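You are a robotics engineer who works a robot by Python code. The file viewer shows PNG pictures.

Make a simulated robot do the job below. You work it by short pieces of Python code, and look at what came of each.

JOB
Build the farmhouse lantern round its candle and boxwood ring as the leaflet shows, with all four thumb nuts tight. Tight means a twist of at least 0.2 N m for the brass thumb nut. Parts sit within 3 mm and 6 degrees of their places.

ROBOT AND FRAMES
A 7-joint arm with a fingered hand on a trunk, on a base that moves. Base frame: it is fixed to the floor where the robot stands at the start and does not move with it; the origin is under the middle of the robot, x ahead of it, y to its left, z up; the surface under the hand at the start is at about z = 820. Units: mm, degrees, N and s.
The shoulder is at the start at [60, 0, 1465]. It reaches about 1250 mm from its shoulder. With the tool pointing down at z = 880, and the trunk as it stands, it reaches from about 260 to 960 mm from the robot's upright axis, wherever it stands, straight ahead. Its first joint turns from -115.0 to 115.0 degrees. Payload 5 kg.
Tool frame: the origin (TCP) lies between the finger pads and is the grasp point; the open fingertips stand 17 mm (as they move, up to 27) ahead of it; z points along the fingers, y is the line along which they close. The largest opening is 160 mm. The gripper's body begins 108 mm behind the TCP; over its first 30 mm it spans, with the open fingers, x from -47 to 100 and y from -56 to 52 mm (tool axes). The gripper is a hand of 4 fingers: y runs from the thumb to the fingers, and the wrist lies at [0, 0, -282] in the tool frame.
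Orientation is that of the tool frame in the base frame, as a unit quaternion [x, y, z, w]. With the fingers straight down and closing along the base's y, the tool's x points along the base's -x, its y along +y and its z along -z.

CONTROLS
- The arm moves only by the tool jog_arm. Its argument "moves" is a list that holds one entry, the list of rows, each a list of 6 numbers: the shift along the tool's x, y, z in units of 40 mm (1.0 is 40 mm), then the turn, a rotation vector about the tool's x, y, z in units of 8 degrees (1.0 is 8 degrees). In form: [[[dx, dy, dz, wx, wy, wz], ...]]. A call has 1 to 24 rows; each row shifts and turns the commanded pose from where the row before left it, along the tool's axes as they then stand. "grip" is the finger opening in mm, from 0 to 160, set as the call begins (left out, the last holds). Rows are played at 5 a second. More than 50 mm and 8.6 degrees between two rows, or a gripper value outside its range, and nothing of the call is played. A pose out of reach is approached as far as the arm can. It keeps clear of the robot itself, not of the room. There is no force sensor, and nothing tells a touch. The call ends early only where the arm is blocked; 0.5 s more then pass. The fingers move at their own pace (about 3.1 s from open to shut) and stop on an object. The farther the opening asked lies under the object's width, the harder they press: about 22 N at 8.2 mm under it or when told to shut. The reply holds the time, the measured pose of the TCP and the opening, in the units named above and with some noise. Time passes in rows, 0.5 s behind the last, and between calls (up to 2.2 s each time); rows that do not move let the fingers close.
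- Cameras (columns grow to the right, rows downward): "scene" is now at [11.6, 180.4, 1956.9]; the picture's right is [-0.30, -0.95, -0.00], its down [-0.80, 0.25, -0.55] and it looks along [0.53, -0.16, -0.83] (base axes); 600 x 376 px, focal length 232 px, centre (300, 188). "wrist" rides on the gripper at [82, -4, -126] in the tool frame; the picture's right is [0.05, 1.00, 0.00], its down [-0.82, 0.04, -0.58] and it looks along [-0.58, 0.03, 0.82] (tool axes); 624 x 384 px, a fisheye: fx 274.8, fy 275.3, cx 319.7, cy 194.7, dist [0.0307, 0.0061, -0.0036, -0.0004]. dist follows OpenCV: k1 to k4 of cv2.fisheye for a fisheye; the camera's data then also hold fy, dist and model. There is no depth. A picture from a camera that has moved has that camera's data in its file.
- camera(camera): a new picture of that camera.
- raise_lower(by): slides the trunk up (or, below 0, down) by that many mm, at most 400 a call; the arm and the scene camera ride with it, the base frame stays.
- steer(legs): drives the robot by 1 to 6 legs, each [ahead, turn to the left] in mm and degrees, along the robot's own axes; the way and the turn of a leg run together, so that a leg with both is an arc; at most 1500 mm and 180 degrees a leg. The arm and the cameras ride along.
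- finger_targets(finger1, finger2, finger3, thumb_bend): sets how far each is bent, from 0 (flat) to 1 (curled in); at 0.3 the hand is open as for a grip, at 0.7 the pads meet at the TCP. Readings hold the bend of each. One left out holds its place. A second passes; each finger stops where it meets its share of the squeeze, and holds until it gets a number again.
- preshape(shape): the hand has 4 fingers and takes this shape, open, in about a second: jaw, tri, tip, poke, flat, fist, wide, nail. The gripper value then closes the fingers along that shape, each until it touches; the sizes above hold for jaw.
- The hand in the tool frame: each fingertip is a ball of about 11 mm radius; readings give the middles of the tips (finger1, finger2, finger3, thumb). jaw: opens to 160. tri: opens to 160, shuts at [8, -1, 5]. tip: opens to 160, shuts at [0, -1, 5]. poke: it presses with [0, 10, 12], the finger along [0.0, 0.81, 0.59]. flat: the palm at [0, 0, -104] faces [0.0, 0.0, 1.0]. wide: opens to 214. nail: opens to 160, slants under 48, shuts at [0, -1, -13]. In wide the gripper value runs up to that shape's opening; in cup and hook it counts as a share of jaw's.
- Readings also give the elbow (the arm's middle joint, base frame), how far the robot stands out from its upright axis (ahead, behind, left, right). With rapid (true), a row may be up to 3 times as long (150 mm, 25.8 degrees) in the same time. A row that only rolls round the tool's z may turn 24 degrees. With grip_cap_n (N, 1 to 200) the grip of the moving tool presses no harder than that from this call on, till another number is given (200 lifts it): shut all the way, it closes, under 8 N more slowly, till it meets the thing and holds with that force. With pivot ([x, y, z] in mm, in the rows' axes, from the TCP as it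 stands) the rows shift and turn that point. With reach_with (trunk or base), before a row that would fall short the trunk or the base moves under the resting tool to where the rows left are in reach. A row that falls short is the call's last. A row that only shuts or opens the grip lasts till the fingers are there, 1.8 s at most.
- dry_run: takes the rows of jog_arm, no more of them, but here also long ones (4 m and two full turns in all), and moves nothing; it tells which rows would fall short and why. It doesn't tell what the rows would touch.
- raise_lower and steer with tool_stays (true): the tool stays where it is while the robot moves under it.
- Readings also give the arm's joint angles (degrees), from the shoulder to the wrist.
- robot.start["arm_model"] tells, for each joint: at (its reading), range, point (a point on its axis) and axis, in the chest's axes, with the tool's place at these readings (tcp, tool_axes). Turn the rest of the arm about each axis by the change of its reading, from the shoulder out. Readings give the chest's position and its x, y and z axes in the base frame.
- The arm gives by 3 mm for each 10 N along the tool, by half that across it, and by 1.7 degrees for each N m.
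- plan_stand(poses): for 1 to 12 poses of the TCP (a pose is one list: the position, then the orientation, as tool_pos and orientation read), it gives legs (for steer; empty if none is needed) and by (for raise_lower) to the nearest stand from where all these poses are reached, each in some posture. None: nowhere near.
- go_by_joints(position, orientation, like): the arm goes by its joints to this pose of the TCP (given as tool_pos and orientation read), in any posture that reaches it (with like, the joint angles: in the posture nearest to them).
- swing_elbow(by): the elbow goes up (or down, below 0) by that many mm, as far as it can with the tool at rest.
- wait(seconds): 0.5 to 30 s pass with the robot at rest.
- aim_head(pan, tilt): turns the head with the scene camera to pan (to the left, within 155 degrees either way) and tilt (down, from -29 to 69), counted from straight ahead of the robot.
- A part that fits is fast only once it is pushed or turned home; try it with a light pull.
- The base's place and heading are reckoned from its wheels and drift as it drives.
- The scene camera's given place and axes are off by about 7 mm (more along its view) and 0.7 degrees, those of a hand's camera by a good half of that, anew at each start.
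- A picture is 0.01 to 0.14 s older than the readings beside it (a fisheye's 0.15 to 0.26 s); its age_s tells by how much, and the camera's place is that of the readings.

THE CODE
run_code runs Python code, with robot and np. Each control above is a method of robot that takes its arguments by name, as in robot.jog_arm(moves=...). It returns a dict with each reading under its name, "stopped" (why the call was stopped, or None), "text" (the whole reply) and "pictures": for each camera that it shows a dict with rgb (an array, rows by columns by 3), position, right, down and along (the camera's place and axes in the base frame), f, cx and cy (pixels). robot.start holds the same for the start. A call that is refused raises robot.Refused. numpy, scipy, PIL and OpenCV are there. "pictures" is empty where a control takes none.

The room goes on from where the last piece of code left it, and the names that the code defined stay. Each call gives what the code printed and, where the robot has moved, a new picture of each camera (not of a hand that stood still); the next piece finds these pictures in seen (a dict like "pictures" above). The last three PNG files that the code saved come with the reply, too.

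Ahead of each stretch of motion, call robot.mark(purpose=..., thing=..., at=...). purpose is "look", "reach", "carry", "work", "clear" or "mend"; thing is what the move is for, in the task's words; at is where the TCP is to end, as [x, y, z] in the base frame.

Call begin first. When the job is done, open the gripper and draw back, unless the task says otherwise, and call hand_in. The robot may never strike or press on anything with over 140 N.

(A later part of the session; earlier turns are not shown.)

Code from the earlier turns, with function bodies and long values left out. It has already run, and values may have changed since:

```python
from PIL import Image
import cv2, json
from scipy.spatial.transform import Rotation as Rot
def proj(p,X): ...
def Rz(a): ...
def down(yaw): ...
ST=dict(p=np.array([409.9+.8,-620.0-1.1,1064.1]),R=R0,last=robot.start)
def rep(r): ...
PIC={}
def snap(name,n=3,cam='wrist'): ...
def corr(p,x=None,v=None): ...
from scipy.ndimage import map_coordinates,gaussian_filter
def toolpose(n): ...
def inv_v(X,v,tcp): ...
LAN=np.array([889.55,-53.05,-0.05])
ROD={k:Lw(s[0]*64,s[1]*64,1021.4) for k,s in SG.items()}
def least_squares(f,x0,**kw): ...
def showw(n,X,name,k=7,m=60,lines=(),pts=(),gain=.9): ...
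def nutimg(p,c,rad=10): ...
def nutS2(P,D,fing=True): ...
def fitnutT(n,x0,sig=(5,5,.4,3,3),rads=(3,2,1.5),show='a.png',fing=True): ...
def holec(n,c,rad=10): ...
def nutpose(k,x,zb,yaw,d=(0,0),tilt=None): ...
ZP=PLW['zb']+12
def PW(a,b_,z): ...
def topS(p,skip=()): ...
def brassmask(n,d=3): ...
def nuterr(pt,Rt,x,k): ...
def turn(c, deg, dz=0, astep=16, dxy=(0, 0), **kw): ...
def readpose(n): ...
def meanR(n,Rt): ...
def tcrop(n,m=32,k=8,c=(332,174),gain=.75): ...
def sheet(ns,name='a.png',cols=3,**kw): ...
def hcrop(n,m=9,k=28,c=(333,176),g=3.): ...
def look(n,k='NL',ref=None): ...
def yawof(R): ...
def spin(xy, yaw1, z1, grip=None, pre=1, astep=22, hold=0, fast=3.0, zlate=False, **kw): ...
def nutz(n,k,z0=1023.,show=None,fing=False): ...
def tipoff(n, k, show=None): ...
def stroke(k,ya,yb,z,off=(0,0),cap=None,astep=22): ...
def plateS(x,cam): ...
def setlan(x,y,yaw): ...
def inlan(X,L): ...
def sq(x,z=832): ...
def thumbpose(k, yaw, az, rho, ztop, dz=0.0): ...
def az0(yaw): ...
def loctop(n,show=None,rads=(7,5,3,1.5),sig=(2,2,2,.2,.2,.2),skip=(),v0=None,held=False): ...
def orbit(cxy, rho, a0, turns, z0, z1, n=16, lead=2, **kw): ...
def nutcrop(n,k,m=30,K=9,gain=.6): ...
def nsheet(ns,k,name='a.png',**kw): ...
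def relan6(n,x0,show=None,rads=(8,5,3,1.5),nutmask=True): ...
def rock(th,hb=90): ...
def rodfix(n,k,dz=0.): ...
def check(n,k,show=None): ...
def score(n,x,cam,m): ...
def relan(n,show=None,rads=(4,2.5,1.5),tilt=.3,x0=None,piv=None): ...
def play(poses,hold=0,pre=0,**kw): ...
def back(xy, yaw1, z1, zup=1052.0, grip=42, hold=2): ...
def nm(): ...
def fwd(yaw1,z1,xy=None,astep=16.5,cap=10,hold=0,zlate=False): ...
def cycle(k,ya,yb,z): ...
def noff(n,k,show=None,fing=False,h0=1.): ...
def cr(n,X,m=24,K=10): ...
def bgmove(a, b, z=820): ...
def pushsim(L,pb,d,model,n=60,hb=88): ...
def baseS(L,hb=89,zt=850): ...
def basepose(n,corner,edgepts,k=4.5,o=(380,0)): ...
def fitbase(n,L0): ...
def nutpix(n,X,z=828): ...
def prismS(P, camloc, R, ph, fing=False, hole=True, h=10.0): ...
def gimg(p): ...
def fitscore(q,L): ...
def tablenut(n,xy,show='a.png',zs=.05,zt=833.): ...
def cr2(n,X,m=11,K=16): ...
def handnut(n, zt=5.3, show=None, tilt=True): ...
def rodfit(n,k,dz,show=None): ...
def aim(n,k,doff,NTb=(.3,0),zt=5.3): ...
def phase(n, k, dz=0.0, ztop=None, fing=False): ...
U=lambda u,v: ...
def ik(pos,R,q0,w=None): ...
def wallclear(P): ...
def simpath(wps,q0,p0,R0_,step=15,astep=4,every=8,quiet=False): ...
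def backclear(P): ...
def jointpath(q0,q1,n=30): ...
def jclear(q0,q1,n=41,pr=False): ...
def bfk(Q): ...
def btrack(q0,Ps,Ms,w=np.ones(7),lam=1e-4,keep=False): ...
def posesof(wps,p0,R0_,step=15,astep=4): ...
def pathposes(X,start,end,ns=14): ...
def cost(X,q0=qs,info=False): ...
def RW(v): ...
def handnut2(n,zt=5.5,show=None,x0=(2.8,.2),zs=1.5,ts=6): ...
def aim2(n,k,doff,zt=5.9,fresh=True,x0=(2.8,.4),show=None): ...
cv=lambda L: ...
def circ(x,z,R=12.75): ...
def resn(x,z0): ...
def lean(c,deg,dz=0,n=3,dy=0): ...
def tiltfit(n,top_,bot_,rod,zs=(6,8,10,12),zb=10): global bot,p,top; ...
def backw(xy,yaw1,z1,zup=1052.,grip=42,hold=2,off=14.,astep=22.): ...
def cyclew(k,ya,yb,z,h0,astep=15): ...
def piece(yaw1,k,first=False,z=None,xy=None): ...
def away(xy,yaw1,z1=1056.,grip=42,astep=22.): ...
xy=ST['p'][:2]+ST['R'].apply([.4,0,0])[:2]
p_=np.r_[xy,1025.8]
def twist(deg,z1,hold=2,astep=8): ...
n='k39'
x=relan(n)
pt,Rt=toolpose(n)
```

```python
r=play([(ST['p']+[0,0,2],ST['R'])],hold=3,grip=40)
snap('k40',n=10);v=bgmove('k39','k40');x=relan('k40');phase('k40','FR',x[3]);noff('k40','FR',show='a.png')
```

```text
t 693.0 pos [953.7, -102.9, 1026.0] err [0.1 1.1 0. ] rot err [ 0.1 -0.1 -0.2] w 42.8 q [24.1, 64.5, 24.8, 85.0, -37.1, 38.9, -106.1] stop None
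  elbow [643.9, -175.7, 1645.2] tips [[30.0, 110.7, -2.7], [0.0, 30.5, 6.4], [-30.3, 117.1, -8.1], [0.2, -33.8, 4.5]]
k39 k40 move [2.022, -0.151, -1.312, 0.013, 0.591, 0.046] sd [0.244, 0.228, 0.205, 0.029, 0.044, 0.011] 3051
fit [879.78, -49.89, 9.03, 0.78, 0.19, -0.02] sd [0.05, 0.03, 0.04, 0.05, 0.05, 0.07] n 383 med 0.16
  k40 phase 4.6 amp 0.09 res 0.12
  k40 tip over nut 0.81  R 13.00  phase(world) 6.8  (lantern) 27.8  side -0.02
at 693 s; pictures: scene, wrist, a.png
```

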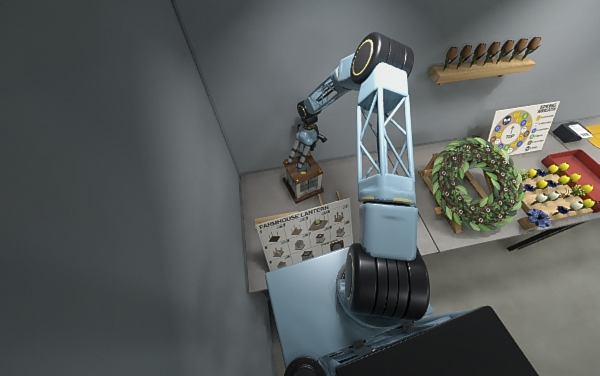

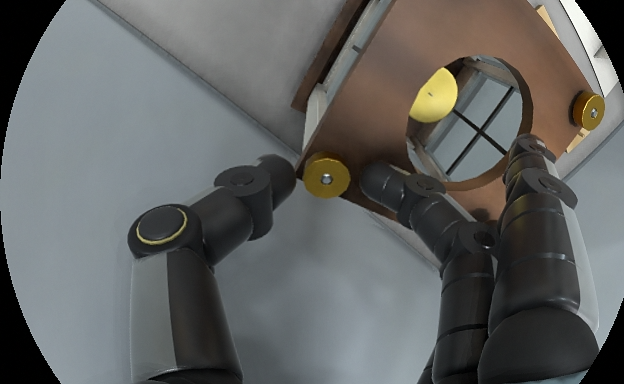

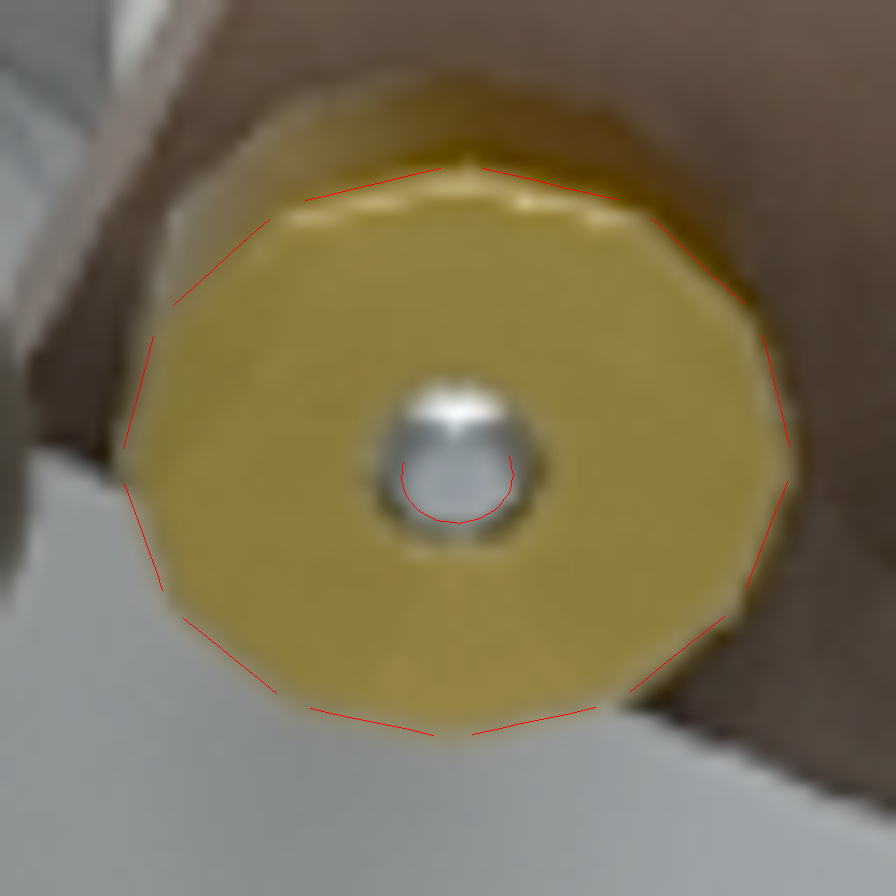

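```python
for n_,yc in(('k39',34),('k40',34)):
    x_=relan(n_);pt,Rt=toolpose(n_);print(n_,'yaw from plate - cmd',round(yawof(Rt)-(x_[2]-9)-yc,2))
setlan(879.9,-49.9,9.0);xy=ST['p'][:2].copy()
def rebite(xy,yaw1,z1=1025.8,zup=1040.):
    y0=ST['yaw'];n=int(np.ceil(abs(yaw1-y0)/8.));P=[(np.r_[xy,1033],down(y0))]+[(np.r_[xy,zup if i<n-1 else zup-3],down(y0+(yaw1-y0)*(i+1)/n)) for i in range(n)]+[(np.r_[xy,1030],down(yaw1)),(np.r_[xy,z1],down(yaw1))]
    r=play(P,hold=2);ST['yaw']=yaw1;return r
r=rebite(xy,76.);pt,Rt,X,x=check('k41','FR');print('yaw from plate - cmd',round(yawof(Rt)-(x[2]-9)-76,2))
e=Rt.inv().apply(X-pt)
if np.abs(e[:2]).max()<2.5:
    r=play([(ST['p'].copy(),ST['R'])],hold=3,grip=0,grip_cap_n=200);r=twist(24,1024.)
    n='k42';snap(n,n=10);x=relan(n);pt,Rt=toolpose(n);print('yaw from plate - cmd',round(yawof(Rt)-(x[2]-9)-52,2),'z',round(pt[2]-x[3],2));sheet(['k40','k41','k42'],'a.png')
```

```text
fit [880.14, -49.5, 9.23, -0.04, 0.01, -0.04] sd [0.05, 0.03, 0.04, 0.09, 0.06, 0.08] n 336 med 0.12
k39 yaw from plate - cmd -0.15
fit [879.78, -49.89, 9.03, 0.78, 0.19, -0.02] sd [0.05, 0.03, 0.04, 0.05, 0.05, 0.07] n 383 med 0.16
k40 yaw from plate - cmd -0.18
t 695.4 pos [952.6, -103.8, 1024.1] err [-1.   0.2 -1.7] rot err [-0.1  0.1 -0.5] w 42.7 q [28.9, 67.0, 32.7, 84.9, -47.5, 42.7, -141.7] stop None
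  elbow [633.7, -212.6, 1626.8] tips [[30.3, 125.4, -14.7], [-0.1, 30.9, 6.6], [-30.2, 124.0, -14.3], [0.2, -33.8, 4.5]]
fit [879.56, -49.46, 8.98, -0.72, -0.07, 0.05] sd [0.05, 0.06, 0.04, 0.09, 0.07, 0.09] n 338 med 0.08
  lantern [879.6 -49.5   9. ] change [-0.3  0.4 -0. ]
  hand z 1025.67 (cmd 1025.80) rod in tool [ 0.7 -0.4  4.3] rod-model [ 0.1 -1.8] contrast 116
  tip-hole px [ 0.6 -0.5] hole rows (np.float64(5.375), np.float64(16.625)) tip rows (np.float64(5.625), np.float64(15.25))
yaw from plate - cmd -0.31
t 697.8 pos [952.7, -104.0, 1024.1] err [-0.9  0.  -1.7] rot err [-0.2  0.  -0.2] w 13.6 q [28.9, 67.0, 32.7, 85.0, -47.6, 42.5, -141.7] stop None
  elbow [633.7, -212.6, 1626.8] tips [[29.6, 105.8, -0.7], [-0.3, 16.4, 5.9], [-30.4, 106.3, -0.6], [-0.3, -19.1, 3.8]]
t 698.9 pos [950.6, -108.2, 1024.5] err [-3.  -4.2  0.5] rot err [-0.7 -0.2 -0. ] w 12.6 q [25.9, 65.2, 27.5, 85.5, -42.0, 39.9, -121.1] stop None
  elbow [640.1, -185.4, 1640.7] tips [[30.1, 94.4, 5.0], [-0.7, 15.2, 5.5], [-29.2, 94.8, 4.6], [0.8, -17.1, 3.0]]
fit [879.63, -49.13, 9.16, 0.31, 0.29, 0.21] sd [0.07, 0.03, 0.04, 0.05, 0.07, 0.09] n 367 med 0.08
yaw from plate - cmd -0.11 z 1025.46
at 699 s; pictures: scene, wrist, a.png
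```

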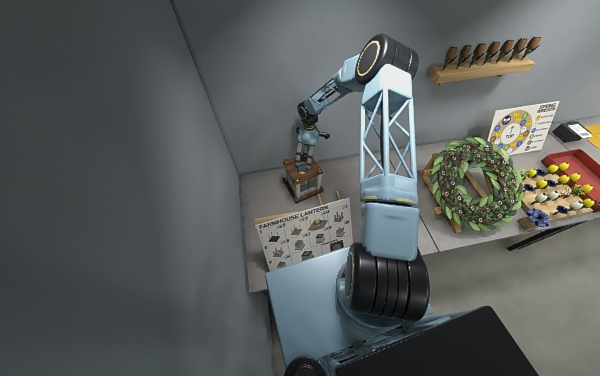

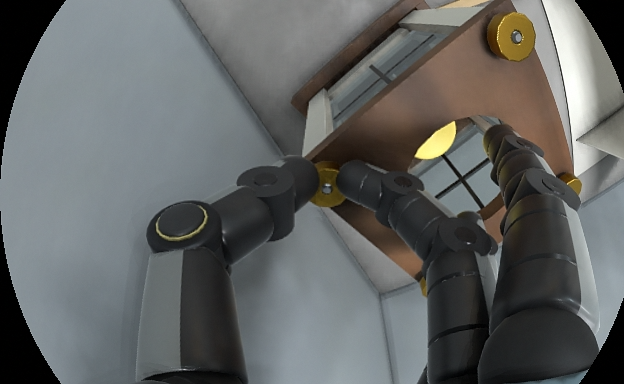

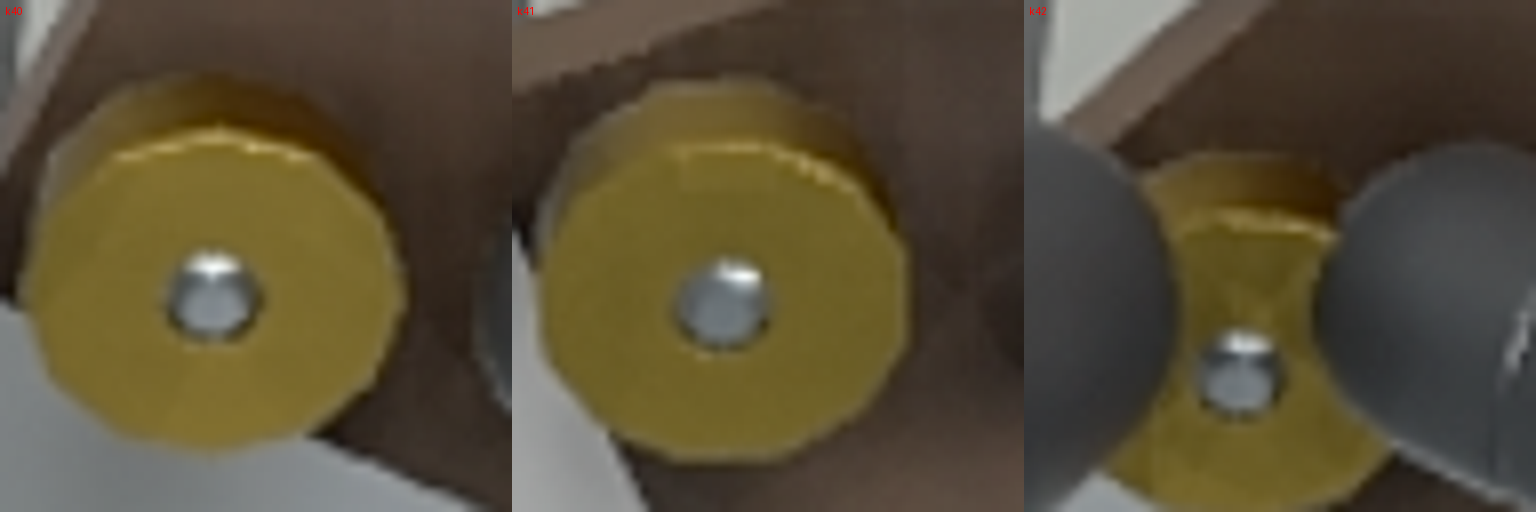

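```python
def rel(n,yc=None,L=9.0):
    x_=relan(n,tilt=1.5);pt,Rt=toolpose(n);yc=yawof(PIC[n]['cR']) if yc is None else yc
    Q=Rz(x_[2]);pl=Q.inv().apply(pt-np.r_[x_[:2],x_[3]]);d=(yawof(Rt)-(x_[2]-L)-yc+180)%360-180
    print(n,'hand yaw from plate - cmd %.2f'%d,'hand in lantern',pl.round(2).tolist(),'fit tilt',x_[4:].round(2).tolist(),'tool z',Rt.apply([0,0,1]).round(4)[:2].tolist());return d
r=robot.wait(seconds=.6);rep(r);print(r['fingertips']);snap('k43',n=10)
r=play([(ST['p'].copy(),ST['R'])],hold=6,grip=40);snap('k44',n=10)
for n_ in('k41','k42','k43','k44'):rel(n_)
x=relan('k44');phase('k41','FR',-.7);phase('k44','FR',x[3]);noff('k41','FR');noff('k44','FR',show='a.png');sheet(['k41','k42','k43','k44'],'b.png',cols=2)
print(robot.camera(camera='wrist')['pictures']['wrist'].keys())
```

```text
t 699.5 pos [950.7, -108.4, 1024.6] err [-2.9 -4.4  0.6] rot err [-0.3  0.3 -0.3] w 12.6 q [26.2, 65.4, 27.8, 85.1, -41.6, 40.4, -121.4] stop None
[[30.1, 94.4, 5.0], [-0.7, 15.2, 5.5], [-29.2, 94.8, 4.6], [0.8, -17.1, 3.0]]
t 702.1 pos [952.5, -104.1, 1024.5] err [-1.1 -0.1  0.5] rot err [ 0.1  0.3 -0.4] w 40.5 q [26.2, 65.6, 28.2, 84.8, -41.3, 40.7, -121.5] stop None
  elbow [642.0, -191.6, 1636.2] tips [[30.1, 125.2, -14.6], [0.2, 31.0, 5.7], [-29.7, 122.9, -13.1], [0.1, -32.5, 4.4]]
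fit [879.54, -49.51, 8.98, -0.63, -0.12, 0.05] sd [0.05, 0.07, 0.04, 0.1, 0.07, 0.1] n 342 med 0.08
k41 hand yaw from plate - cmd -0.30 hand in lantern [63.73, -64.97, 1025.58] fit tilt [-0.12, 0.05] tool z [-0.0009, -0.0005]
fit [879.63, -49.13, 9.16, 0.31, 0.3, 0.22] sd [0.07, 0.03, 0.04, 0.05, 0.07, 0.09] n 367 med 0.09
k42 hand yaw from plate - cmd -0.11 hand in lantern [60.29, -68.78, 1025.46] fit tilt [0.3, 0.22] tool z [0.002, -0.0079]
fit [881.33, -49.83, 9.13, -0.81, 0.39, 0.04] sd [0.06, 0.03, 0.03, 0.05, 0.07, 0.08] n 369 med 0.07
k43 hand yaw from plate - cmd -0.31 hand in lantern [60.31, -68.86, 1025.54] fit tilt [0.39, 0.04] tool z [-0.0018, -0.0042]
fit [880.58, -49.66, 9.58, -1.12, 0.18, 0.05] sd [0.06, 0.03, 0.03, 0.05, 0.05, 0.08] n 439 med 0.09
k44 hand yaw from plate - cmd -0.86 hand in lantern [62.32, -64.97, 1025.56] fit tilt [0.18, 0.05] tool z [-0.0031, 0.0028]
fit [880.58, -49.66, 9.58, -1.11, 0.18, 0.05] sd [0.05, 0.03, 0.03, 0.05, 0.05, 0.08] n 439 med 0.09
  k41 phase 8.2 amp 0.06 res 0.09
  k44 phase 1.6 amp 0.10 res 0.07
  k41 tip over nut 0.83  R 12.90  phase(world) 6.7  (lantern) 27.7  side 0.03
  k44 tip over nut 1.23  R 12.87  phase(world) 29.8  (lantern) 20.8  side 0.02
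dict_keys(['position', 'right', 'down', 'along', 'f', 'cx', 'cy', 'fy', 'dist', 'model', 'age_s', 'rgb'])
at 702 s; pictures: scene, wrist, a.png, b.png
```

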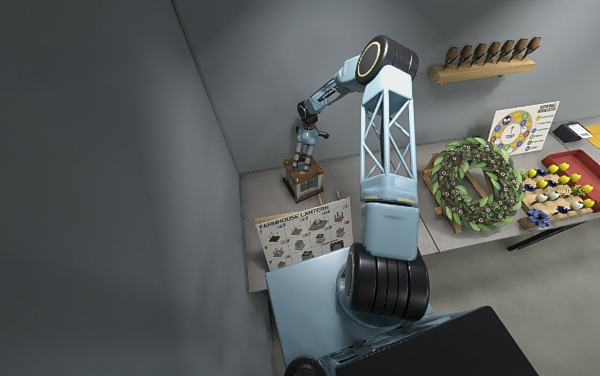

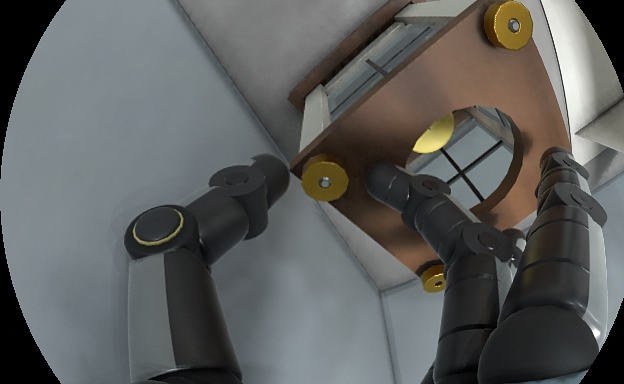

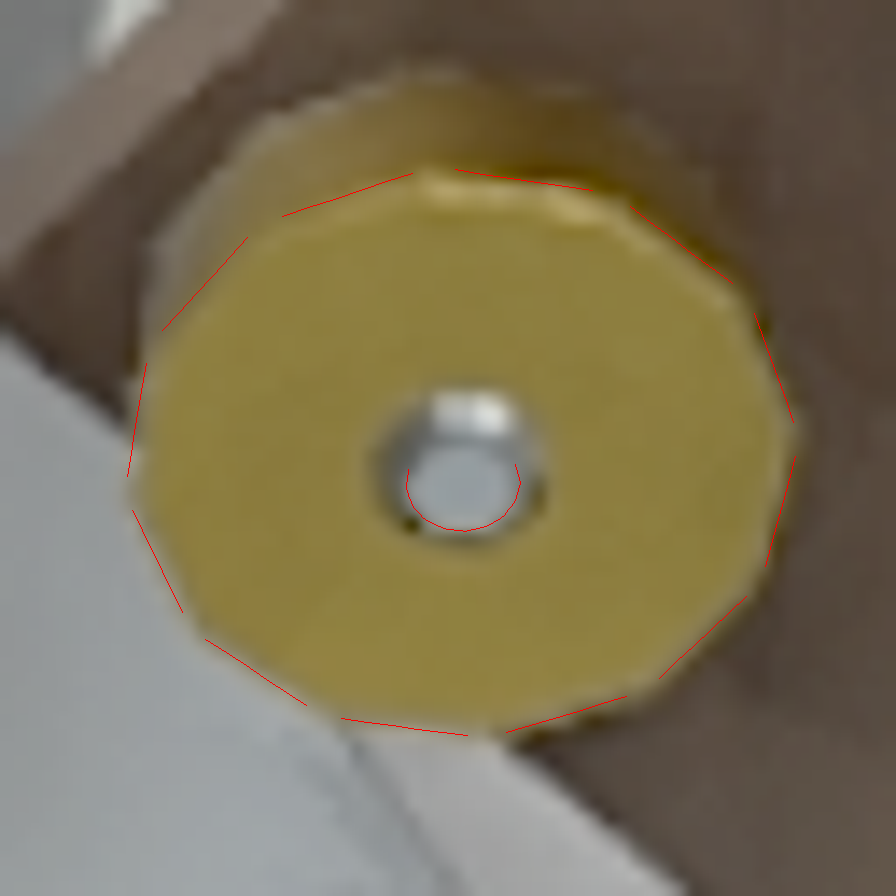

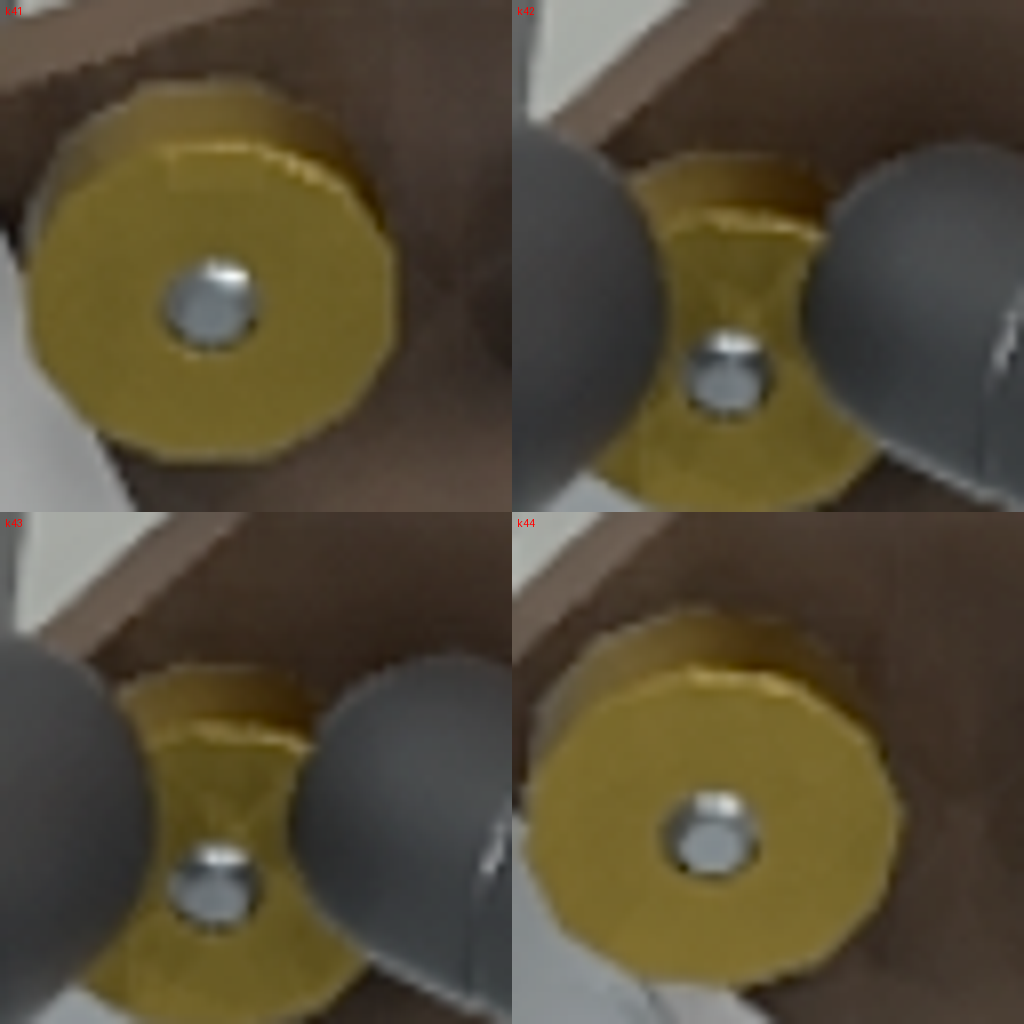

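```python
def rays(p,uu,vv):
    x=(uu-p['cx'])/p['f'];y=(vv-p['cy'])/p['fy'];rd=np.hypot(x,y);t=rd.copy();k=p['dist']
    for i in range(8):t=rd/(1+k[0]*t**2+k[1]*t**4+k[2]*t**6+k[3]*t**8)
    s=np.sin(t)/np.maximum(rd,1e-9);return np.outer(x*s,p['right'])+np.outer(y*s,p['down'])+np.outer(np.cos(t),p['along'])
def scenehit(p,uu,vv):
    D=rays(p,uu,vv);o=p['position'];inf=lambda t:np.where(t>0,t,1e9)
    tt=inf((820-o[2])/D[:,2]);tb=inf((1054+.106*o[1]-o[0])/(D[:,0]-.106*D[:,1]));tl=inf((293.2+(1084.6-o[0])*.107-o[1])/(D[:,1]+.107*D[:,0]));t=np.minimum(np.minimum(tt,tb),tl)
    ol=Rz(-LAN[2]).apply(o-np.r_[LAN[:2],0]);Dl=Rz(-LAN[2]).apply(D)
    def box(h,z0,z1):
        a=(np.array([-h,-h,z0])-ol)/Dl;b=(np.array([h,h,z1])-ol)/Dl;t0=np.minimum(a,b).max(1);t1=np.maximum(a,b).min(1);return np.where((t0<t1)&(t0>0),t0,1e9)
    big=box(99,820,1030)<1e8;tp=box(82,ZP-12,ZP);Xl=ol+Dl*np.minimum(tp,1e4)[:,None];onp=(tp<1e8)&(np.hypot(Xl[:,0],Xl[:,1])>41)
    return o+D*t[:,None],~big&(t<900),o+D*np.minimum(tp,1e4)[:,None],onp
def regis(a,b,show=None):
    pa=corr(PIC[a]);Ia,Ib=[gaussian_filter(PIC[n]['rgb'].astype(float).mean(2),.9) for n in(a,b)];g=np.hypot(*np.gradient(Ia))
    from scipy import ndimage as ni
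    def hm(n):
        im=PIC[n]['rgb'].astype(float);m=(im.max(2)<72)&(im[...,2]>=im[...,0]-3);m=ni.binary_opening(m,iterations=3);return ni.binary_dilation(ni.binary_closing(m,iterations=5),iterations=7)
    m=(g>1.5)&~hm(a)&~hm(b);m[:5]=m[-5:]=False;vv,uu=np.nonzero(m);k=np.hypot(uu-320,vv-195)<305;uu,vv=uu[k],vv[k]
    Xb,okb,Xp,okp=scenehit(pa,uu*1.,vv*1.);tcp=toolpose(a)[0];ia=Ia[vv,uu]
    def run(X,ia,v0,pr):
        def f(v):
            uv=proj(pa,inv_v(X,v[:6],tcp));return np.r_[map_coordinates(Ib,[uv[:,1],uv[:,0]],order=1,mode='nearest')*v[6]+v[7]-ia,pr(v)]
        r=least_squares(f,np.r_[v0,1,0.],loss='soft_l1',f_scale=2,x_scale=[1,1,1,.2,.2,.2,.02,2]);return r.x[:6],np.sqrt(np.diag(np.linalg.inv(r.jac.T@r.jac)))[:6]*4
    xa,xb=relan(a,tilt=1.5),relan(b,tilt=1.5);v0=np.r_[(toolpose(b)[0]-xb[[0,1,3]])-(tcp-xa[[0,1,3]]),0,0,0]
    vp,sp=run(Xp[okp],ia[okp],v0,lambda v:[]);print('plate only',vp.round(2).tolist(),'sd',sp.round(2).tolist(),okp.sum())
    vb,sb=run(Xb[okb],ia[okb],vp,lambda v:[]);print('room only ',vb.round(2).tolist(),'sd',sb.round(2).tolist(),okb.sum())
    va,sa=run(np.r_[Xp[okp],Xb[okb]],np.r_[ia[okp],ia[okb]],vp,lambda v:[]);print('both      ',va.round(2).tolist(),'sd',sa.round(2).tolist())
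    if show:
        im=PIC[a]['rgb'].copy();im[vv[okp],uu[okp]]=[255,0,0];im[vv[okb],uu[okb]]=[0,255,0];Image.fromarray(im).resize((1248,768)).save(show)
    return va
regis('k43','k44','a.png');regis('k42','k43');regis('k39','k40');
```

```text
fit [881.33, -49.83, 9.13, -0.81, 0.39, 0.04] sd [0.06, 0.03, 0.03, 0.05, 0.07, 0.08] n 369 med 0.07
fit [880.58, -49.66, 9.58, -1.12, 0.18, 0.05] sd [0.06, 0.03, 0.03, 0.05, 0.05, 0.08] n 439 med 0.09
plate only [1.22, 3.94, -0.75, 1.15, 0.17, -0.65] sd [0.03, 0.02, 0.04, 0.03, 0.02, 0.01] 11386
room only  [4.61, 5.59, -2.99, 0.36, 0.62, -0.17] sd [0.1, 0.04, 0.09, 0.02, 0.02, 0.01] 9364
both       [1.49, 4.2, -0.05, 0.44, 0.1, -0.42] sd [0.01, 0.01, 0.01, 0.01, 0.01, 0.01]
fit [879.63, -49.13, 9.16, 0.31, 0.3, 0.22] sd [0.07, 0.03, 0.04, 0.05, 0.07, 0.09] n 367 med 0.09
fit [881.33, -49.83, 9.13, -0.81, 0.39, 0.04] sd [0.06, 0.03, 0.03, 0.05, 0.07, 0.08] n 369 med 0.07
plate only [-0.06, -0.04, 0.15, 0.02, 0.27, -0.2] sd [0.02, 0.01, 0.02, 0.01, 0.01, 0.01] 11682
room only  [-0.47, 0.27, 0.71, -0.01, 0.27, -0.22] sd [0.06, 0.02, 0.06, 0.01, 0.01, 0.01] 10718
both       [-0.02, 0.04, 0.01, 0.02, 0.33, -0.17] sd [0.01, 0.01, 0.01, 0.01, 0.01, 0.0]
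fit [880.14, -49.5, 9.23, -0.04, 0.02, -0.04] sd [0.05, 0.03, 0.04, 0.09, 0.06, 0.08] n 335 med 0.12
fit [879.78, -49.89, 9.03, 0.78, 0.2, -0.02] sd [0.05, 0.03, 0.04, 0.05, 0.05, 0.07] n 381 med 0.16
plate only [-0.64, 0.46, 0.53, 0.03, -0.07, -0.0] sd [0.02, 0.02, 0.04, 0.02, 0.02, 0.01] 9608
room only  [1.07, 1.55, 0.99, 0.07, 0.61, 0.15] sd [0.13, 0.06, 0.13, 0.02, 0.04, 0.01] 7915
both       [-0.5, 0.62, 0.1, 0.12, 0.07, 0.09] sd [0.01, 0.01, 0.02, 0.01, 0.01, 0.0]
at 702 s; pictures: a.png
```

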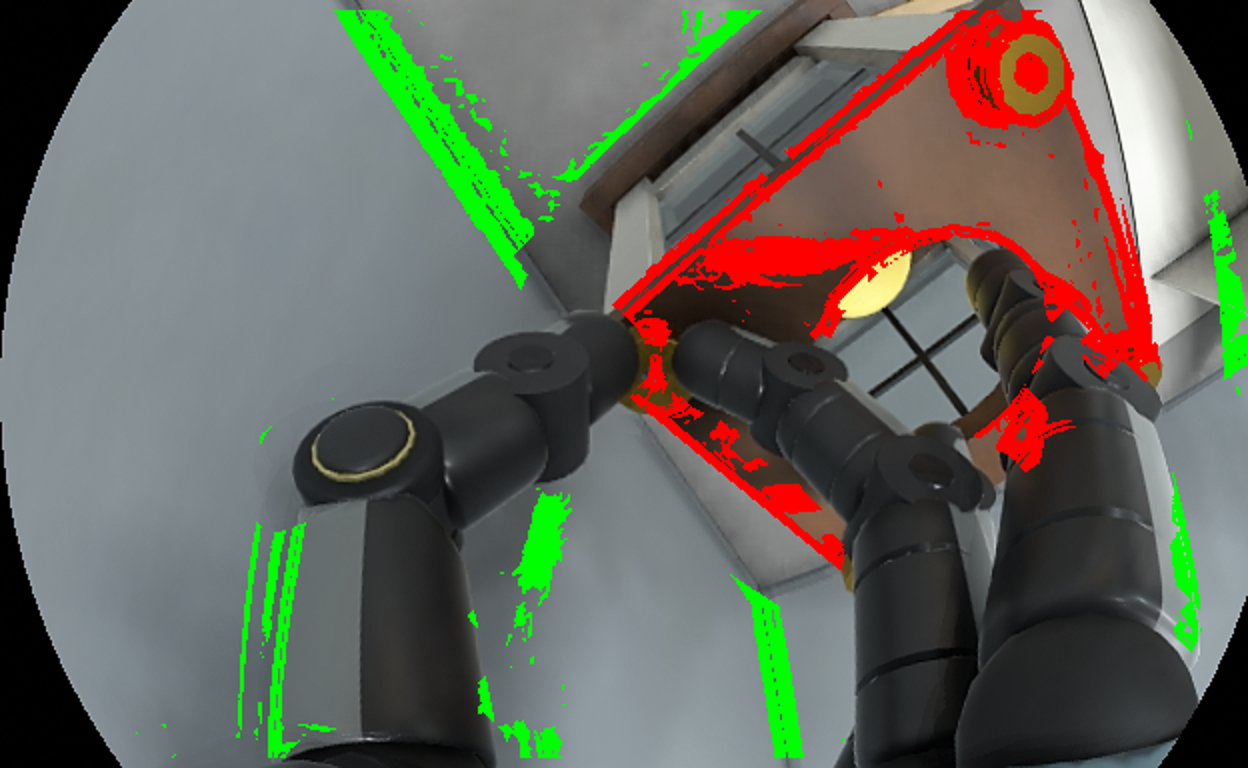

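```python
HP_TIP=[np.array([(110,384),(118,225),(150,192),(205,172),(275,145),(305,150),(320,185),(285,240),(248,270),(262,384)]),
        np.array([(330,160),(375,150),(430,165),(470,150),(480,115),(530,120),(570,135),(600,190),(615,300),(624,384),(400,384),(420,275),(380,225),(335,205)])]
def regis2(a,b,show=None,polys=HP_TIP,gth=2.5):
    pa=corr(PIC[a]);hp=lambda I:gaussian_filter(I,.8)-gaussian_filter(I,3.)
    Ia,Ib=[hp(np.log(PIC[n]['rgb'].astype(float).mean(2)+15))*100 for n in(a,b)];g=np.hypot(*np.gradient(gaussian_filter(Ia,.5)))
    mm=np.zeros((384,624),np.uint8)
    for q in polys:cv2.fillPoly(mm,[q.astype(np.int32)],1)
    m=(gaussian_filter(g,1.)>gth*.4)&~(cv2.dilate(mm,np.ones((9,9),np.uint8))>0);m[:8]=m[-8:]=False;vv,uu=np.nonzero(m);k=np.hypot(uu-320,vv-195)<298;uu,vv=uu[k],vv[k]
    Xb,okb,Xp,okp=scenehit(pa,uu*1.,vv*1.);tcp=toolpose(a)[0];ia=Ia[vv,uu]
    D=rays(pa,uu*1.,vv*1.);tl_=(596-pa['position'][0])/D[:,0];Xl=pa['position']+D*tl_[:,None];leaf=(tl_>0)&(Xl[:,2]>820)&(Xl[:,2]<1100)&(Xl[:,1]>-185)&(Xl[:,1]<190)&~okp;Xb[leaf]=Xl[leaf]
    for k_ in ROD:okp&=np.linalg.norm(Xp[:,:2]-ROD[k_][:2],axis=1)>26
    def run(X,ia,v0,pr):
        def f(v):
            uv=proj(pa,inv_v(X,v[:6],tcp));return np.r_[map_coordinates(Ib,[uv[:,1],uv[:,0]],order=1,mode='nearest')*v[6]-ia,pr(v)]
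        r=least_squares(f,np.r_[v0,1.],loss='soft_l1',f_scale=1.5,x_scale=[1,1,1,.2,.2,.2,.05]);return r.x[:6],np.sqrt(np.diag(np.linalg.inv(r.jac.T@r.jac)))[:6]*4
    xa,xb=relan(a,tilt=1.5),relan(b,tilt=1.5);v0=np.r_[(toolpose(b)[0]-xb[[0,1,3]])-(tcp-xa[[0,1,3]]),0,0,0]
    vp,sp=run(Xp[okp],ia[okp],v0,lambda v:[]);print('plate only',vp.round(2).tolist(),'sd',sp.round(2).tolist(),okp.sum())
    va,sa=run(np.r_[Xp[okp],Xb[okb]],np.r_[ia[okp],ia[okb]],vp,lambda v:[]);print('both      ',va.round(2).tolist(),'sd',sa.round(2).tolist())
    vb,sb=run(Xb[okb],ia[okb],va,lambda v:np.repeat((v[:3]-va[:3])*3,200));print('room only ',vb.round(2).tolist(),'sd',sb.round(2).tolist(),okb.sum())
    if show:
        im=PIC[a]['rgb'].copy();im[vv[okp],uu[okp]]=[255,0,0];im[vv[okb],uu[okb]]=[0,255,0];Image.fromarray(im).resize((1248,768)).save(show)
    return va
regis2('k43','k44','a.png');regis2('k42','k43');regis2('k39','k40');print([ (k,PIC[k]['cp'].round(1).tolist(),round(yawof(PIC[k]['cR']))) for k in list(PIC)[-75:-38]])
```

```text
fit [881.33, -49.83, 9.13, -0.81, 0.39, 0.04] sd [0.06, 0.03, 0.03, 0.05, 0.07, 0.08] n 369 med 0.07
fit [880.58, -49.66, 9.58, -1.12, 0.18, 0.05] sd [0.06, 0.03, 0.03, 0.05, 0.05, 0.08] n 439 med 0.09
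plate only [1.24, 3.77, 0.18, 0.32, 0.01, -0.69] sd [0.04, 0.03, 0.08, 0.07, 0.04, 0.02] 5059
both       [1.56, 4.32, -0.04, 0.49, 0.09, -0.27] sd [0.03, 0.02, 0.03, 0.02, 0.02, 0.01]
room only  [1.6, 4.33, -0.1, 0.64, 0.04, -0.21] sd [0.08, 0.09, 0.09, 0.03, 0.03, 0.01] 2618
fit [879.63, -49.13, 9.16, 0.31, 0.3, 0.22] sd [0.07, 0.03, 0.04, 0.05, 0.07, 0.09] n 367 med 0.09
fit [881.33, -49.83, 9.13, -0.81, 0.39, 0.04] sd [0.06, 0.03, 0.03, 0.05, 0.07, 0.08] n 369 med 0.07
plate only [-0.1, -0.14, 0.06, 0.18, 0.28, -0.25] sd [0.03, 0.02, 0.06, 0.05, 0.03, 0.02] 5116
both       [-0.08, -0.11, 0.14, 0.08, 0.27, -0.23] sd [0.02, 0.02, 0.02, 0.02, 0.01, 0.01]
room only  [-0.0, -0.1, 0.28, 0.01, 0.33, -0.23] sd [0.08, 0.09, 0.08, 0.03, 0.03, 0.01] 2710
fit [880.14, -49.5, 9.23, -0.04, 0.02, -0.04] sd [0.05, 0.03, 0.04, 0.09, 0.06, 0.08] n 335 med 0.12
fit [879.78, -49.89, 9.03, 0.78, 0.2, -0.02] sd [0.05, 0.03, 0.04, 0.05, 0.05, 0.07] n 381 med 0.16
plate only [-0.57, 0.62, 0.77, 0.05, -0.18, 0.13] sd [0.02, 0.04, 0.13, 0.06, 0.05, 0.02] 5012
both       [-0.56, 0.6, 0.22, 0.1, 0.05, 0.07] sd [0.02, 0.03, 0.04, 0.03, 0.02, 0.01]
room only  [-0.56, 0.58, 0.21, 0.08, 0.04, 0.03] sd [0.09, 0.09, 0.09, 0.03, 0.03, 0.03] 2302
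[('m17', [800.9, -42.9, 1029.3], 120), ('m18', [800.9, -42.9, 1028.8], 125), ('tmp', [800.9, -42.9, 1028.8], 125), ('m19', [800.9, -42.9, 1028.6], 120), ('m21', [800.9, -42.9, 1029.2], 120), ('m22', [800.9, -42.9, 1029.2], 120), ('m23', [800.9, -42.9, 1029.0], 80), ('m24', [800.9, -42.9, 1027.5], 35), ('m25', [800.1, -43.5, 1026.7], -10), ('m26', [800.1, -43.5, 1024.2], -32), ('m27', [800.1, -43.5, 1028.2], -32), ('m28', [800.1, -43.5, 1052.0], -32), ('m29', [800.1, -43.5, 1026.5], -54), ('m30', [800.1, -43.5, 1044.5], -54), ('k2s', [867.0, -265.0, 847.0], 0), ('k11', [829.2, -124.2, 1029.0], 112), ('m31', [828.4, -124.4, 1029.3], 112), ('m32', [828.4, -124.4, 1028.8], 112), ('m33', [828.4, -124.4, 1028.8], 112), ('m34', [828.4, -124.4, 1028.8], 112), ('m35', [827.2, -124.6, 1044.0], 112), ('m36', [827.2, -124.6, 1025.5], 112), ('m37', [830.0, -123.5, 1025.5], 76), ('m38', [830.0, -123.5, 1046.5], 76), ('m39', [830.0, -123.5, 1046.5], 76), ('m40', [827.7, -124.7, 1028.6], 76), ('m41', [827.7, -124.7, 1026.3], 43), ('m42', [827.3, -125.1, 1026.3], -54), ('m43', [825.2, -124.7, 1022.3], -70), ('m44', [825.2, -124.7, 1045.3], -70), ('k12', [612.3, -248.4, 874.0], 90), ('k12s', [612.3, -248.4, 874.0], 90), ('k13', [614.2, -235.2, 839.5], 101), ('k14', [613.3, -232.3, 836.9], 106), ('k15', [619.3, -254.3, 881.9], 106), ('k16', [933.6, 23.1, 1067.0], 126), ('k17', [932.4, 23.4, 1044.2], 126)]
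at 702 s; pictures: a.png
```

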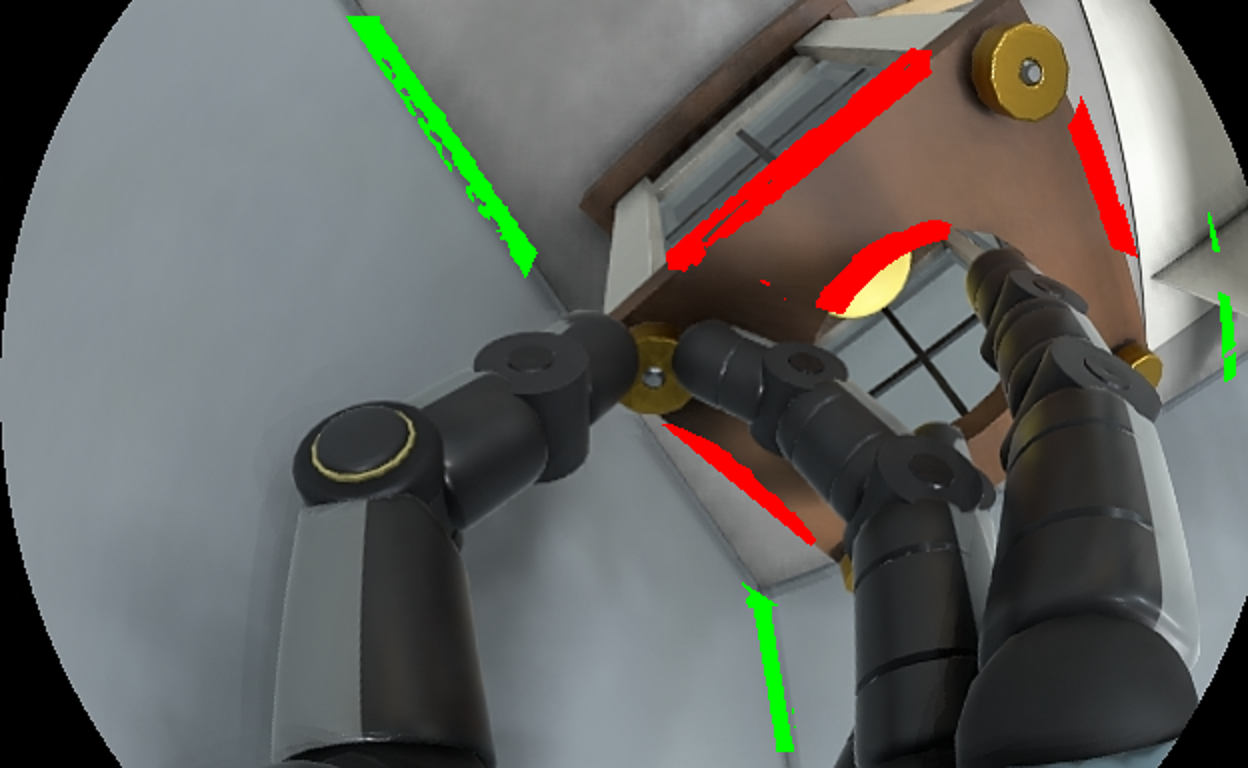

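```python
qa_=[26.2,65.4,27.8,85.1,-41.6,40.4,-121.4];qb_=[26.2,65.6,28.2,84.8,-41.3,40.7,-121.5];pp,MM,_,_=bfk(np.array([qa_,qb_]));print('FK change',(pp[1]-pp[0]).round(2),Rot.from_matrix(MM[1]@MM[0].T).as_rotvec(degrees=True).round(2))
def snap1(name,r):
    p=dict(r['pictures']['wrist']);p['cp']=ST['p'].copy();p['cR']=ST['R'];p['clock']=r['clock'];PIC[name]=p;print('  ',name,'age',p.get('age_s'));return p
setlan(880.3,-49.7,9.4);robot.mark(purpose='work',thing='brass thumb nut',at=[float(v) for v in ST['p']])
p_=ST['p']+ST['R'].apply([-3.4,-1.2,0]);p_[2]=1025.0
r=play([(p_,ST['R'])],hold=1);r=play([(p_,ST['R'])],hold=7,grip=0,grip_cap_n=200);snap('k45',n=6)
def twist(deg,z1,hold=0,astep=2.,dx=0.):
    y0=ST['yaw'];p0=ST['p'].copy();n=int(np.ceil(deg/astep-1e-6));xh=down(y0-deg/2).apply([1,0,0])
    P=[(np.r_[p0[:2],p0[2]+(z1-p0[2])*min(1,1.5*f)]+xh*dx*f,down(y0-deg*f)) for f in np.linspace(0,1,n+1)[1:]]
    r=play(P,hold=hold);ST['yaw']=y0-deg;return r
r=twist(16,1024.,dx=-1.2);print(list(r['pictures']))
if 'wrist' in r['pictures']:snap1('k46a',r)
snap('k46',n=1);print(PIC['k46']['age_s']);snap('k46b',n=6)
r=robot.wait(seconds=.6);rep(r);snap('k47',n=8)
for n_ in('k44','k45','k46a','k46','k46b','k47'):
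    if n_ in PIC:rel(n_,L=9.5)
sheet(['k44','k45','k46','k47'],'a.png',cols=2)
```

```text
FK change [1.4 4.3 0.3] [ 0.4  0.1 -0.1]
t 702.9 pos [954.7, -102.3, 1024.1] err [-1.9 -0.2 -0.9] rot err [-0.   0.4 -0.3] w 40.3 q [25.9, 65.8, 28.2, 84.3, -41.2, 41.0, -121.5] stop None
  elbow [642.4, -188.2, 1637.9] tips [[30.1, 125.2, -14.6], [0.2, 31.0, 5.7], [-29.7, 122.9, -13.1], [0.1, -32.5, 4.4]]
t 705.9 pos [955.6, -101.2, 1024.6] err [-1.   0.9 -0.4] rot err [-0.2  0.1 -0.6] w 14.6 q [25.7, 65.7, 28.0, 84.4, -41.4, 40.6, -121.1] stop None
  elbow [644.3, -185.0, 1637.4] tips [[30.4, 96.6, 4.1], [0.1, 15.2, 4.7], [-30.1, 102.9, 0.8], [-0.4, -17.9, 4.0]]
t 707.9 pos [955.3, -101.8, 1031.1] err [-2.2 -0.5  7.1] rot err [-0.5 -0.3  0.1] w 12.0 q [24.1, 64.5, 25.5, 84.6, -38.3, 39.6, -107.5] stop None
  elbow [643.2, -175.4, 1643.4] tips [[29.9, 96.4, 4.2], [-0.2, 14.6, 5.4], [-30.3, 94.4, 3.6], [-0.7, -11.2, 1.4]]
[]
0.2
t 708.5 pos [955.3, -101.9, 1031.1] err [-2.2 -0.6  7.1] rot err [-0.4 -0.4  0.3] w 12.0 q [24.1, 64.5, 25.5, 84.6, -38.3, 39.6, -107.5] stop None
fit [880.58, -49.66, 9.58, -1.12, 0.18, 0.05] sd [0.06, 0.03, 0.03, 0.05, 0.05, 0.08] n 437 med 0.09
k44 hand yaw from plate - cmd -0.36 hand in lantern [62.32, -64.97, 1025.56] fit tilt [0.18, 0.05] tool z [-0.0031, 0.0028]
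fit [880.44, -50.23, 9.43, -0.98, 0.32, 0.08] sd [0.05, 0.03, 0.03, 0.05, 0.06, 0.07] n 393 med 0.09
k45 hand yaw from plate - cmd -0.48 hand in lantern [66.56, -63.49, 1024.82] fit tilt [0.32, 0.08] tool z [-0.0012, -0.0001]
fit [881.31, -48.93, 8.64, -0.14, -0.22, -0.17] sd [0.05, 0.03, 0.04, 0.09, 0.06, 0.07] n 354 med 0.12
k46 hand yaw from plate - cmd 1.21 hand in lantern [66.9, -63.37, 1032.48] fit tilt [-0.22, -0.17] tool z [0.0081, -0.0073]
fit [881.3, -48.93, 8.65, -0.14, -0.22, -0.18] sd [0.05, 0.03, 0.04, 0.09, 0.06, 0.07] n 340 med 0.11
k46b hand yaw from plate - cmd 1.20 hand in lantern [66.9, -63.38, 1032.48] fit tilt [-0.22, -0.18] tool z [0.0081, -0.0073]
fit [880.5, -50.29, 9.62, 0.42, 0.1, -0.02] sd [0.06, 0.03, 0.04, 0.09, 0.06, 0.07] n 342 med 0.11
k47 hand yaw from plate - cmd 0.25 hand in lantern [66.8, -63.36, 1031.97] fit tilt [0.1, -0.02] tool z [0.0081, -0.0064]
at 708 s; pictures: scene, wrist, a.png
```

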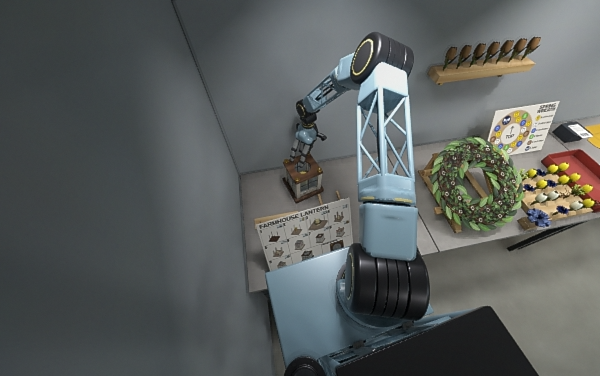

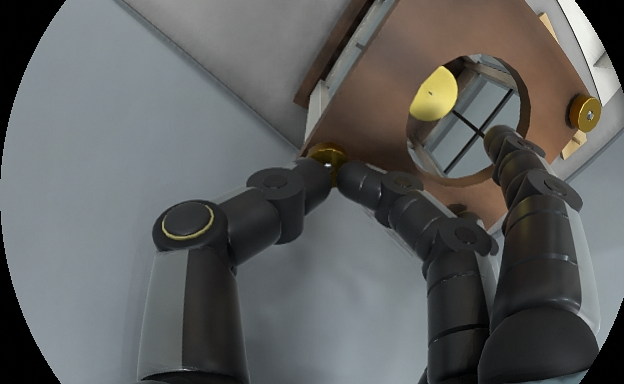

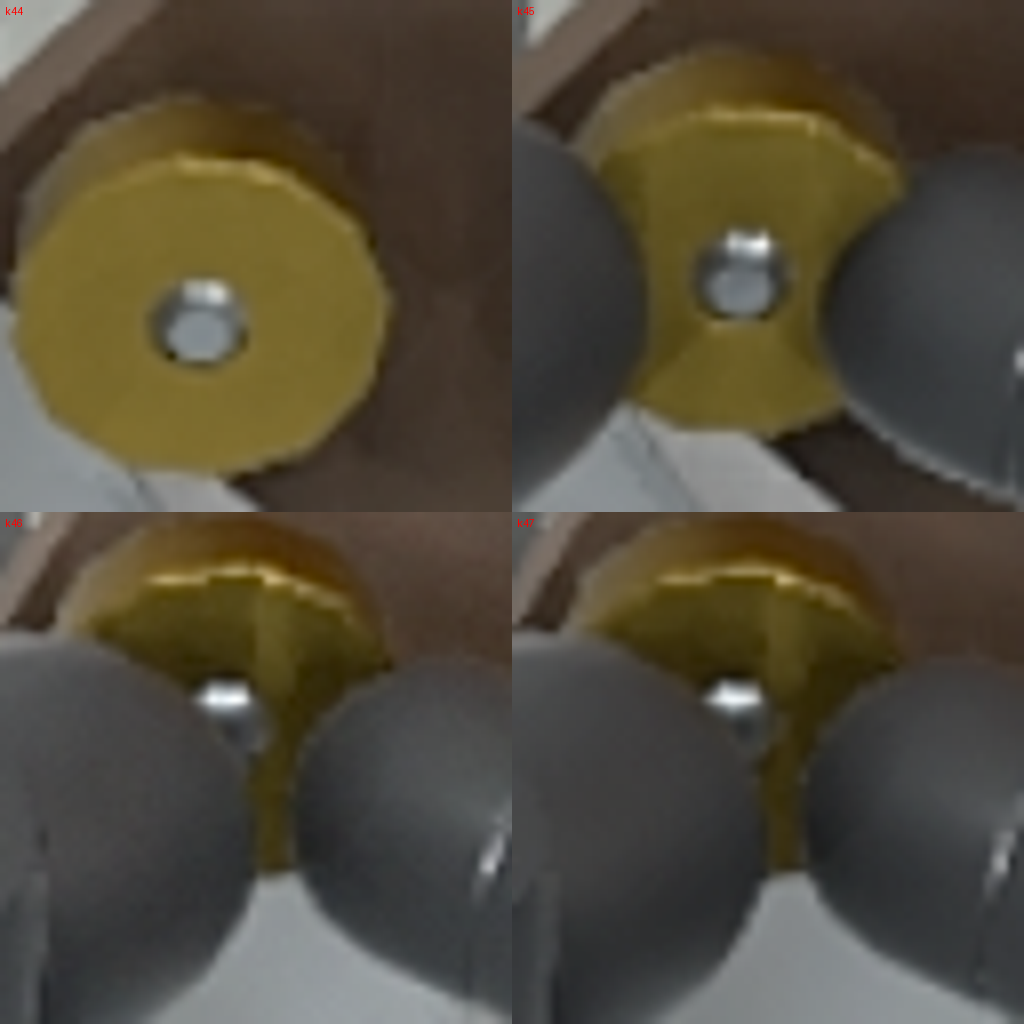

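```python
p_=ST['p'].copy();robot.mark(purpose='clear',thing='brass thumb nut',at=[float(p_[0]),float(p_[1]),1035.])
r=play([(np.r_[p_[:2],z],ST['R']) for z in(1029,1033,1035)],hold=5,grip=40);snap('k48',n=8)
rel('k47',L=9.5);rel('k48',L=9.5);regis2('k47','k48');x=relan('k48');phase('k48','FR',x[3]);noff('k48','FR',show='a.png')
```

```text
t 710.1 pos [957.4, -101.7, 1033.9] err [-0.1 -0.4 -1.1] rot err [-0.1  0.1 -0.3] w 40.5 q [24.4, 64.2, 25.8, 84.7, -37.9, 39.9, -107.5] stop None
  elbow [644.8, -177.3, 1646.3] tips [[30.0, 124.2, -15.4], [-0.2, 31.2, 6.2], [-30.3, 125.1, -15.2], [0.7, -32.5, 4.9]]
fit [880.5, -50.29, 9.62, 0.42, 0.1, -0.02] sd [0.06, 0.03, 0.04, 0.09, 0.06, 0.07] n 342 med 0.11
k47 hand yaw from plate - cmd 0.25 hand in lantern [66.8, -63.36, 1031.97] fit tilt [0.1, -0.02] tool z [0.0081, -0.0064]
fit [880.25, -50.24, 9.45, -1.65, 0.06, 0.17] sd [0.05, 0.03, 0.04, 0.06, 0.05, 0.07] n 386 med 0.14
k48 hand yaw from plate - cmd -0.22 hand in lantern [67.67, -63.6, 1034.43] fit tilt [0.06, 0.17] tool z [0.0019, -0.0029]
fit [880.5, -50.29, 9.62, 0.42, 0.1, -0.02] sd [0.06, 0.03, 0.04, 0.09, 0.06, 0.07] n 342 med 0.11
fit [880.25, -50.24, 9.45, -1.65, 0.06, 0.17] sd [0.05, 0.03, 0.04, 0.06, 0.05, 0.07] n 386 med 0.14
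plate only [0.53, -0.21, 2.04, 0.39, 0.24, -0.6] sd [0.03, 0.05, 0.14, 0.07, 0.06, 0.02] 4806
both       [0.51, -0.13, 2.39, 0.25, 0.13, -0.54] sd [0.02, 0.03, 0.05, 0.03, 0.02, 0.02]
room only  [0.51, -0.13, 2.39, 0.26, 0.15, -0.5] sd [0.09, 0.09, 0.09, 0.04, 0.03, 0.03] 2486
fit [880.24, -50.24, 9.45, -1.65, 0.06, 0.16] sd [0.05, 0.03, 0.04, 0.06, 0.05, 0.07] n 386 med 0.14
  k48 phase 2.7 amp 0.11 res 0.12
  k48 tip over nut 1.02  R 12.75  phase(world) 2.8  (lantern) 23.4  side 0.04
at 710 s; pictures: scene, wrist, a.png
```

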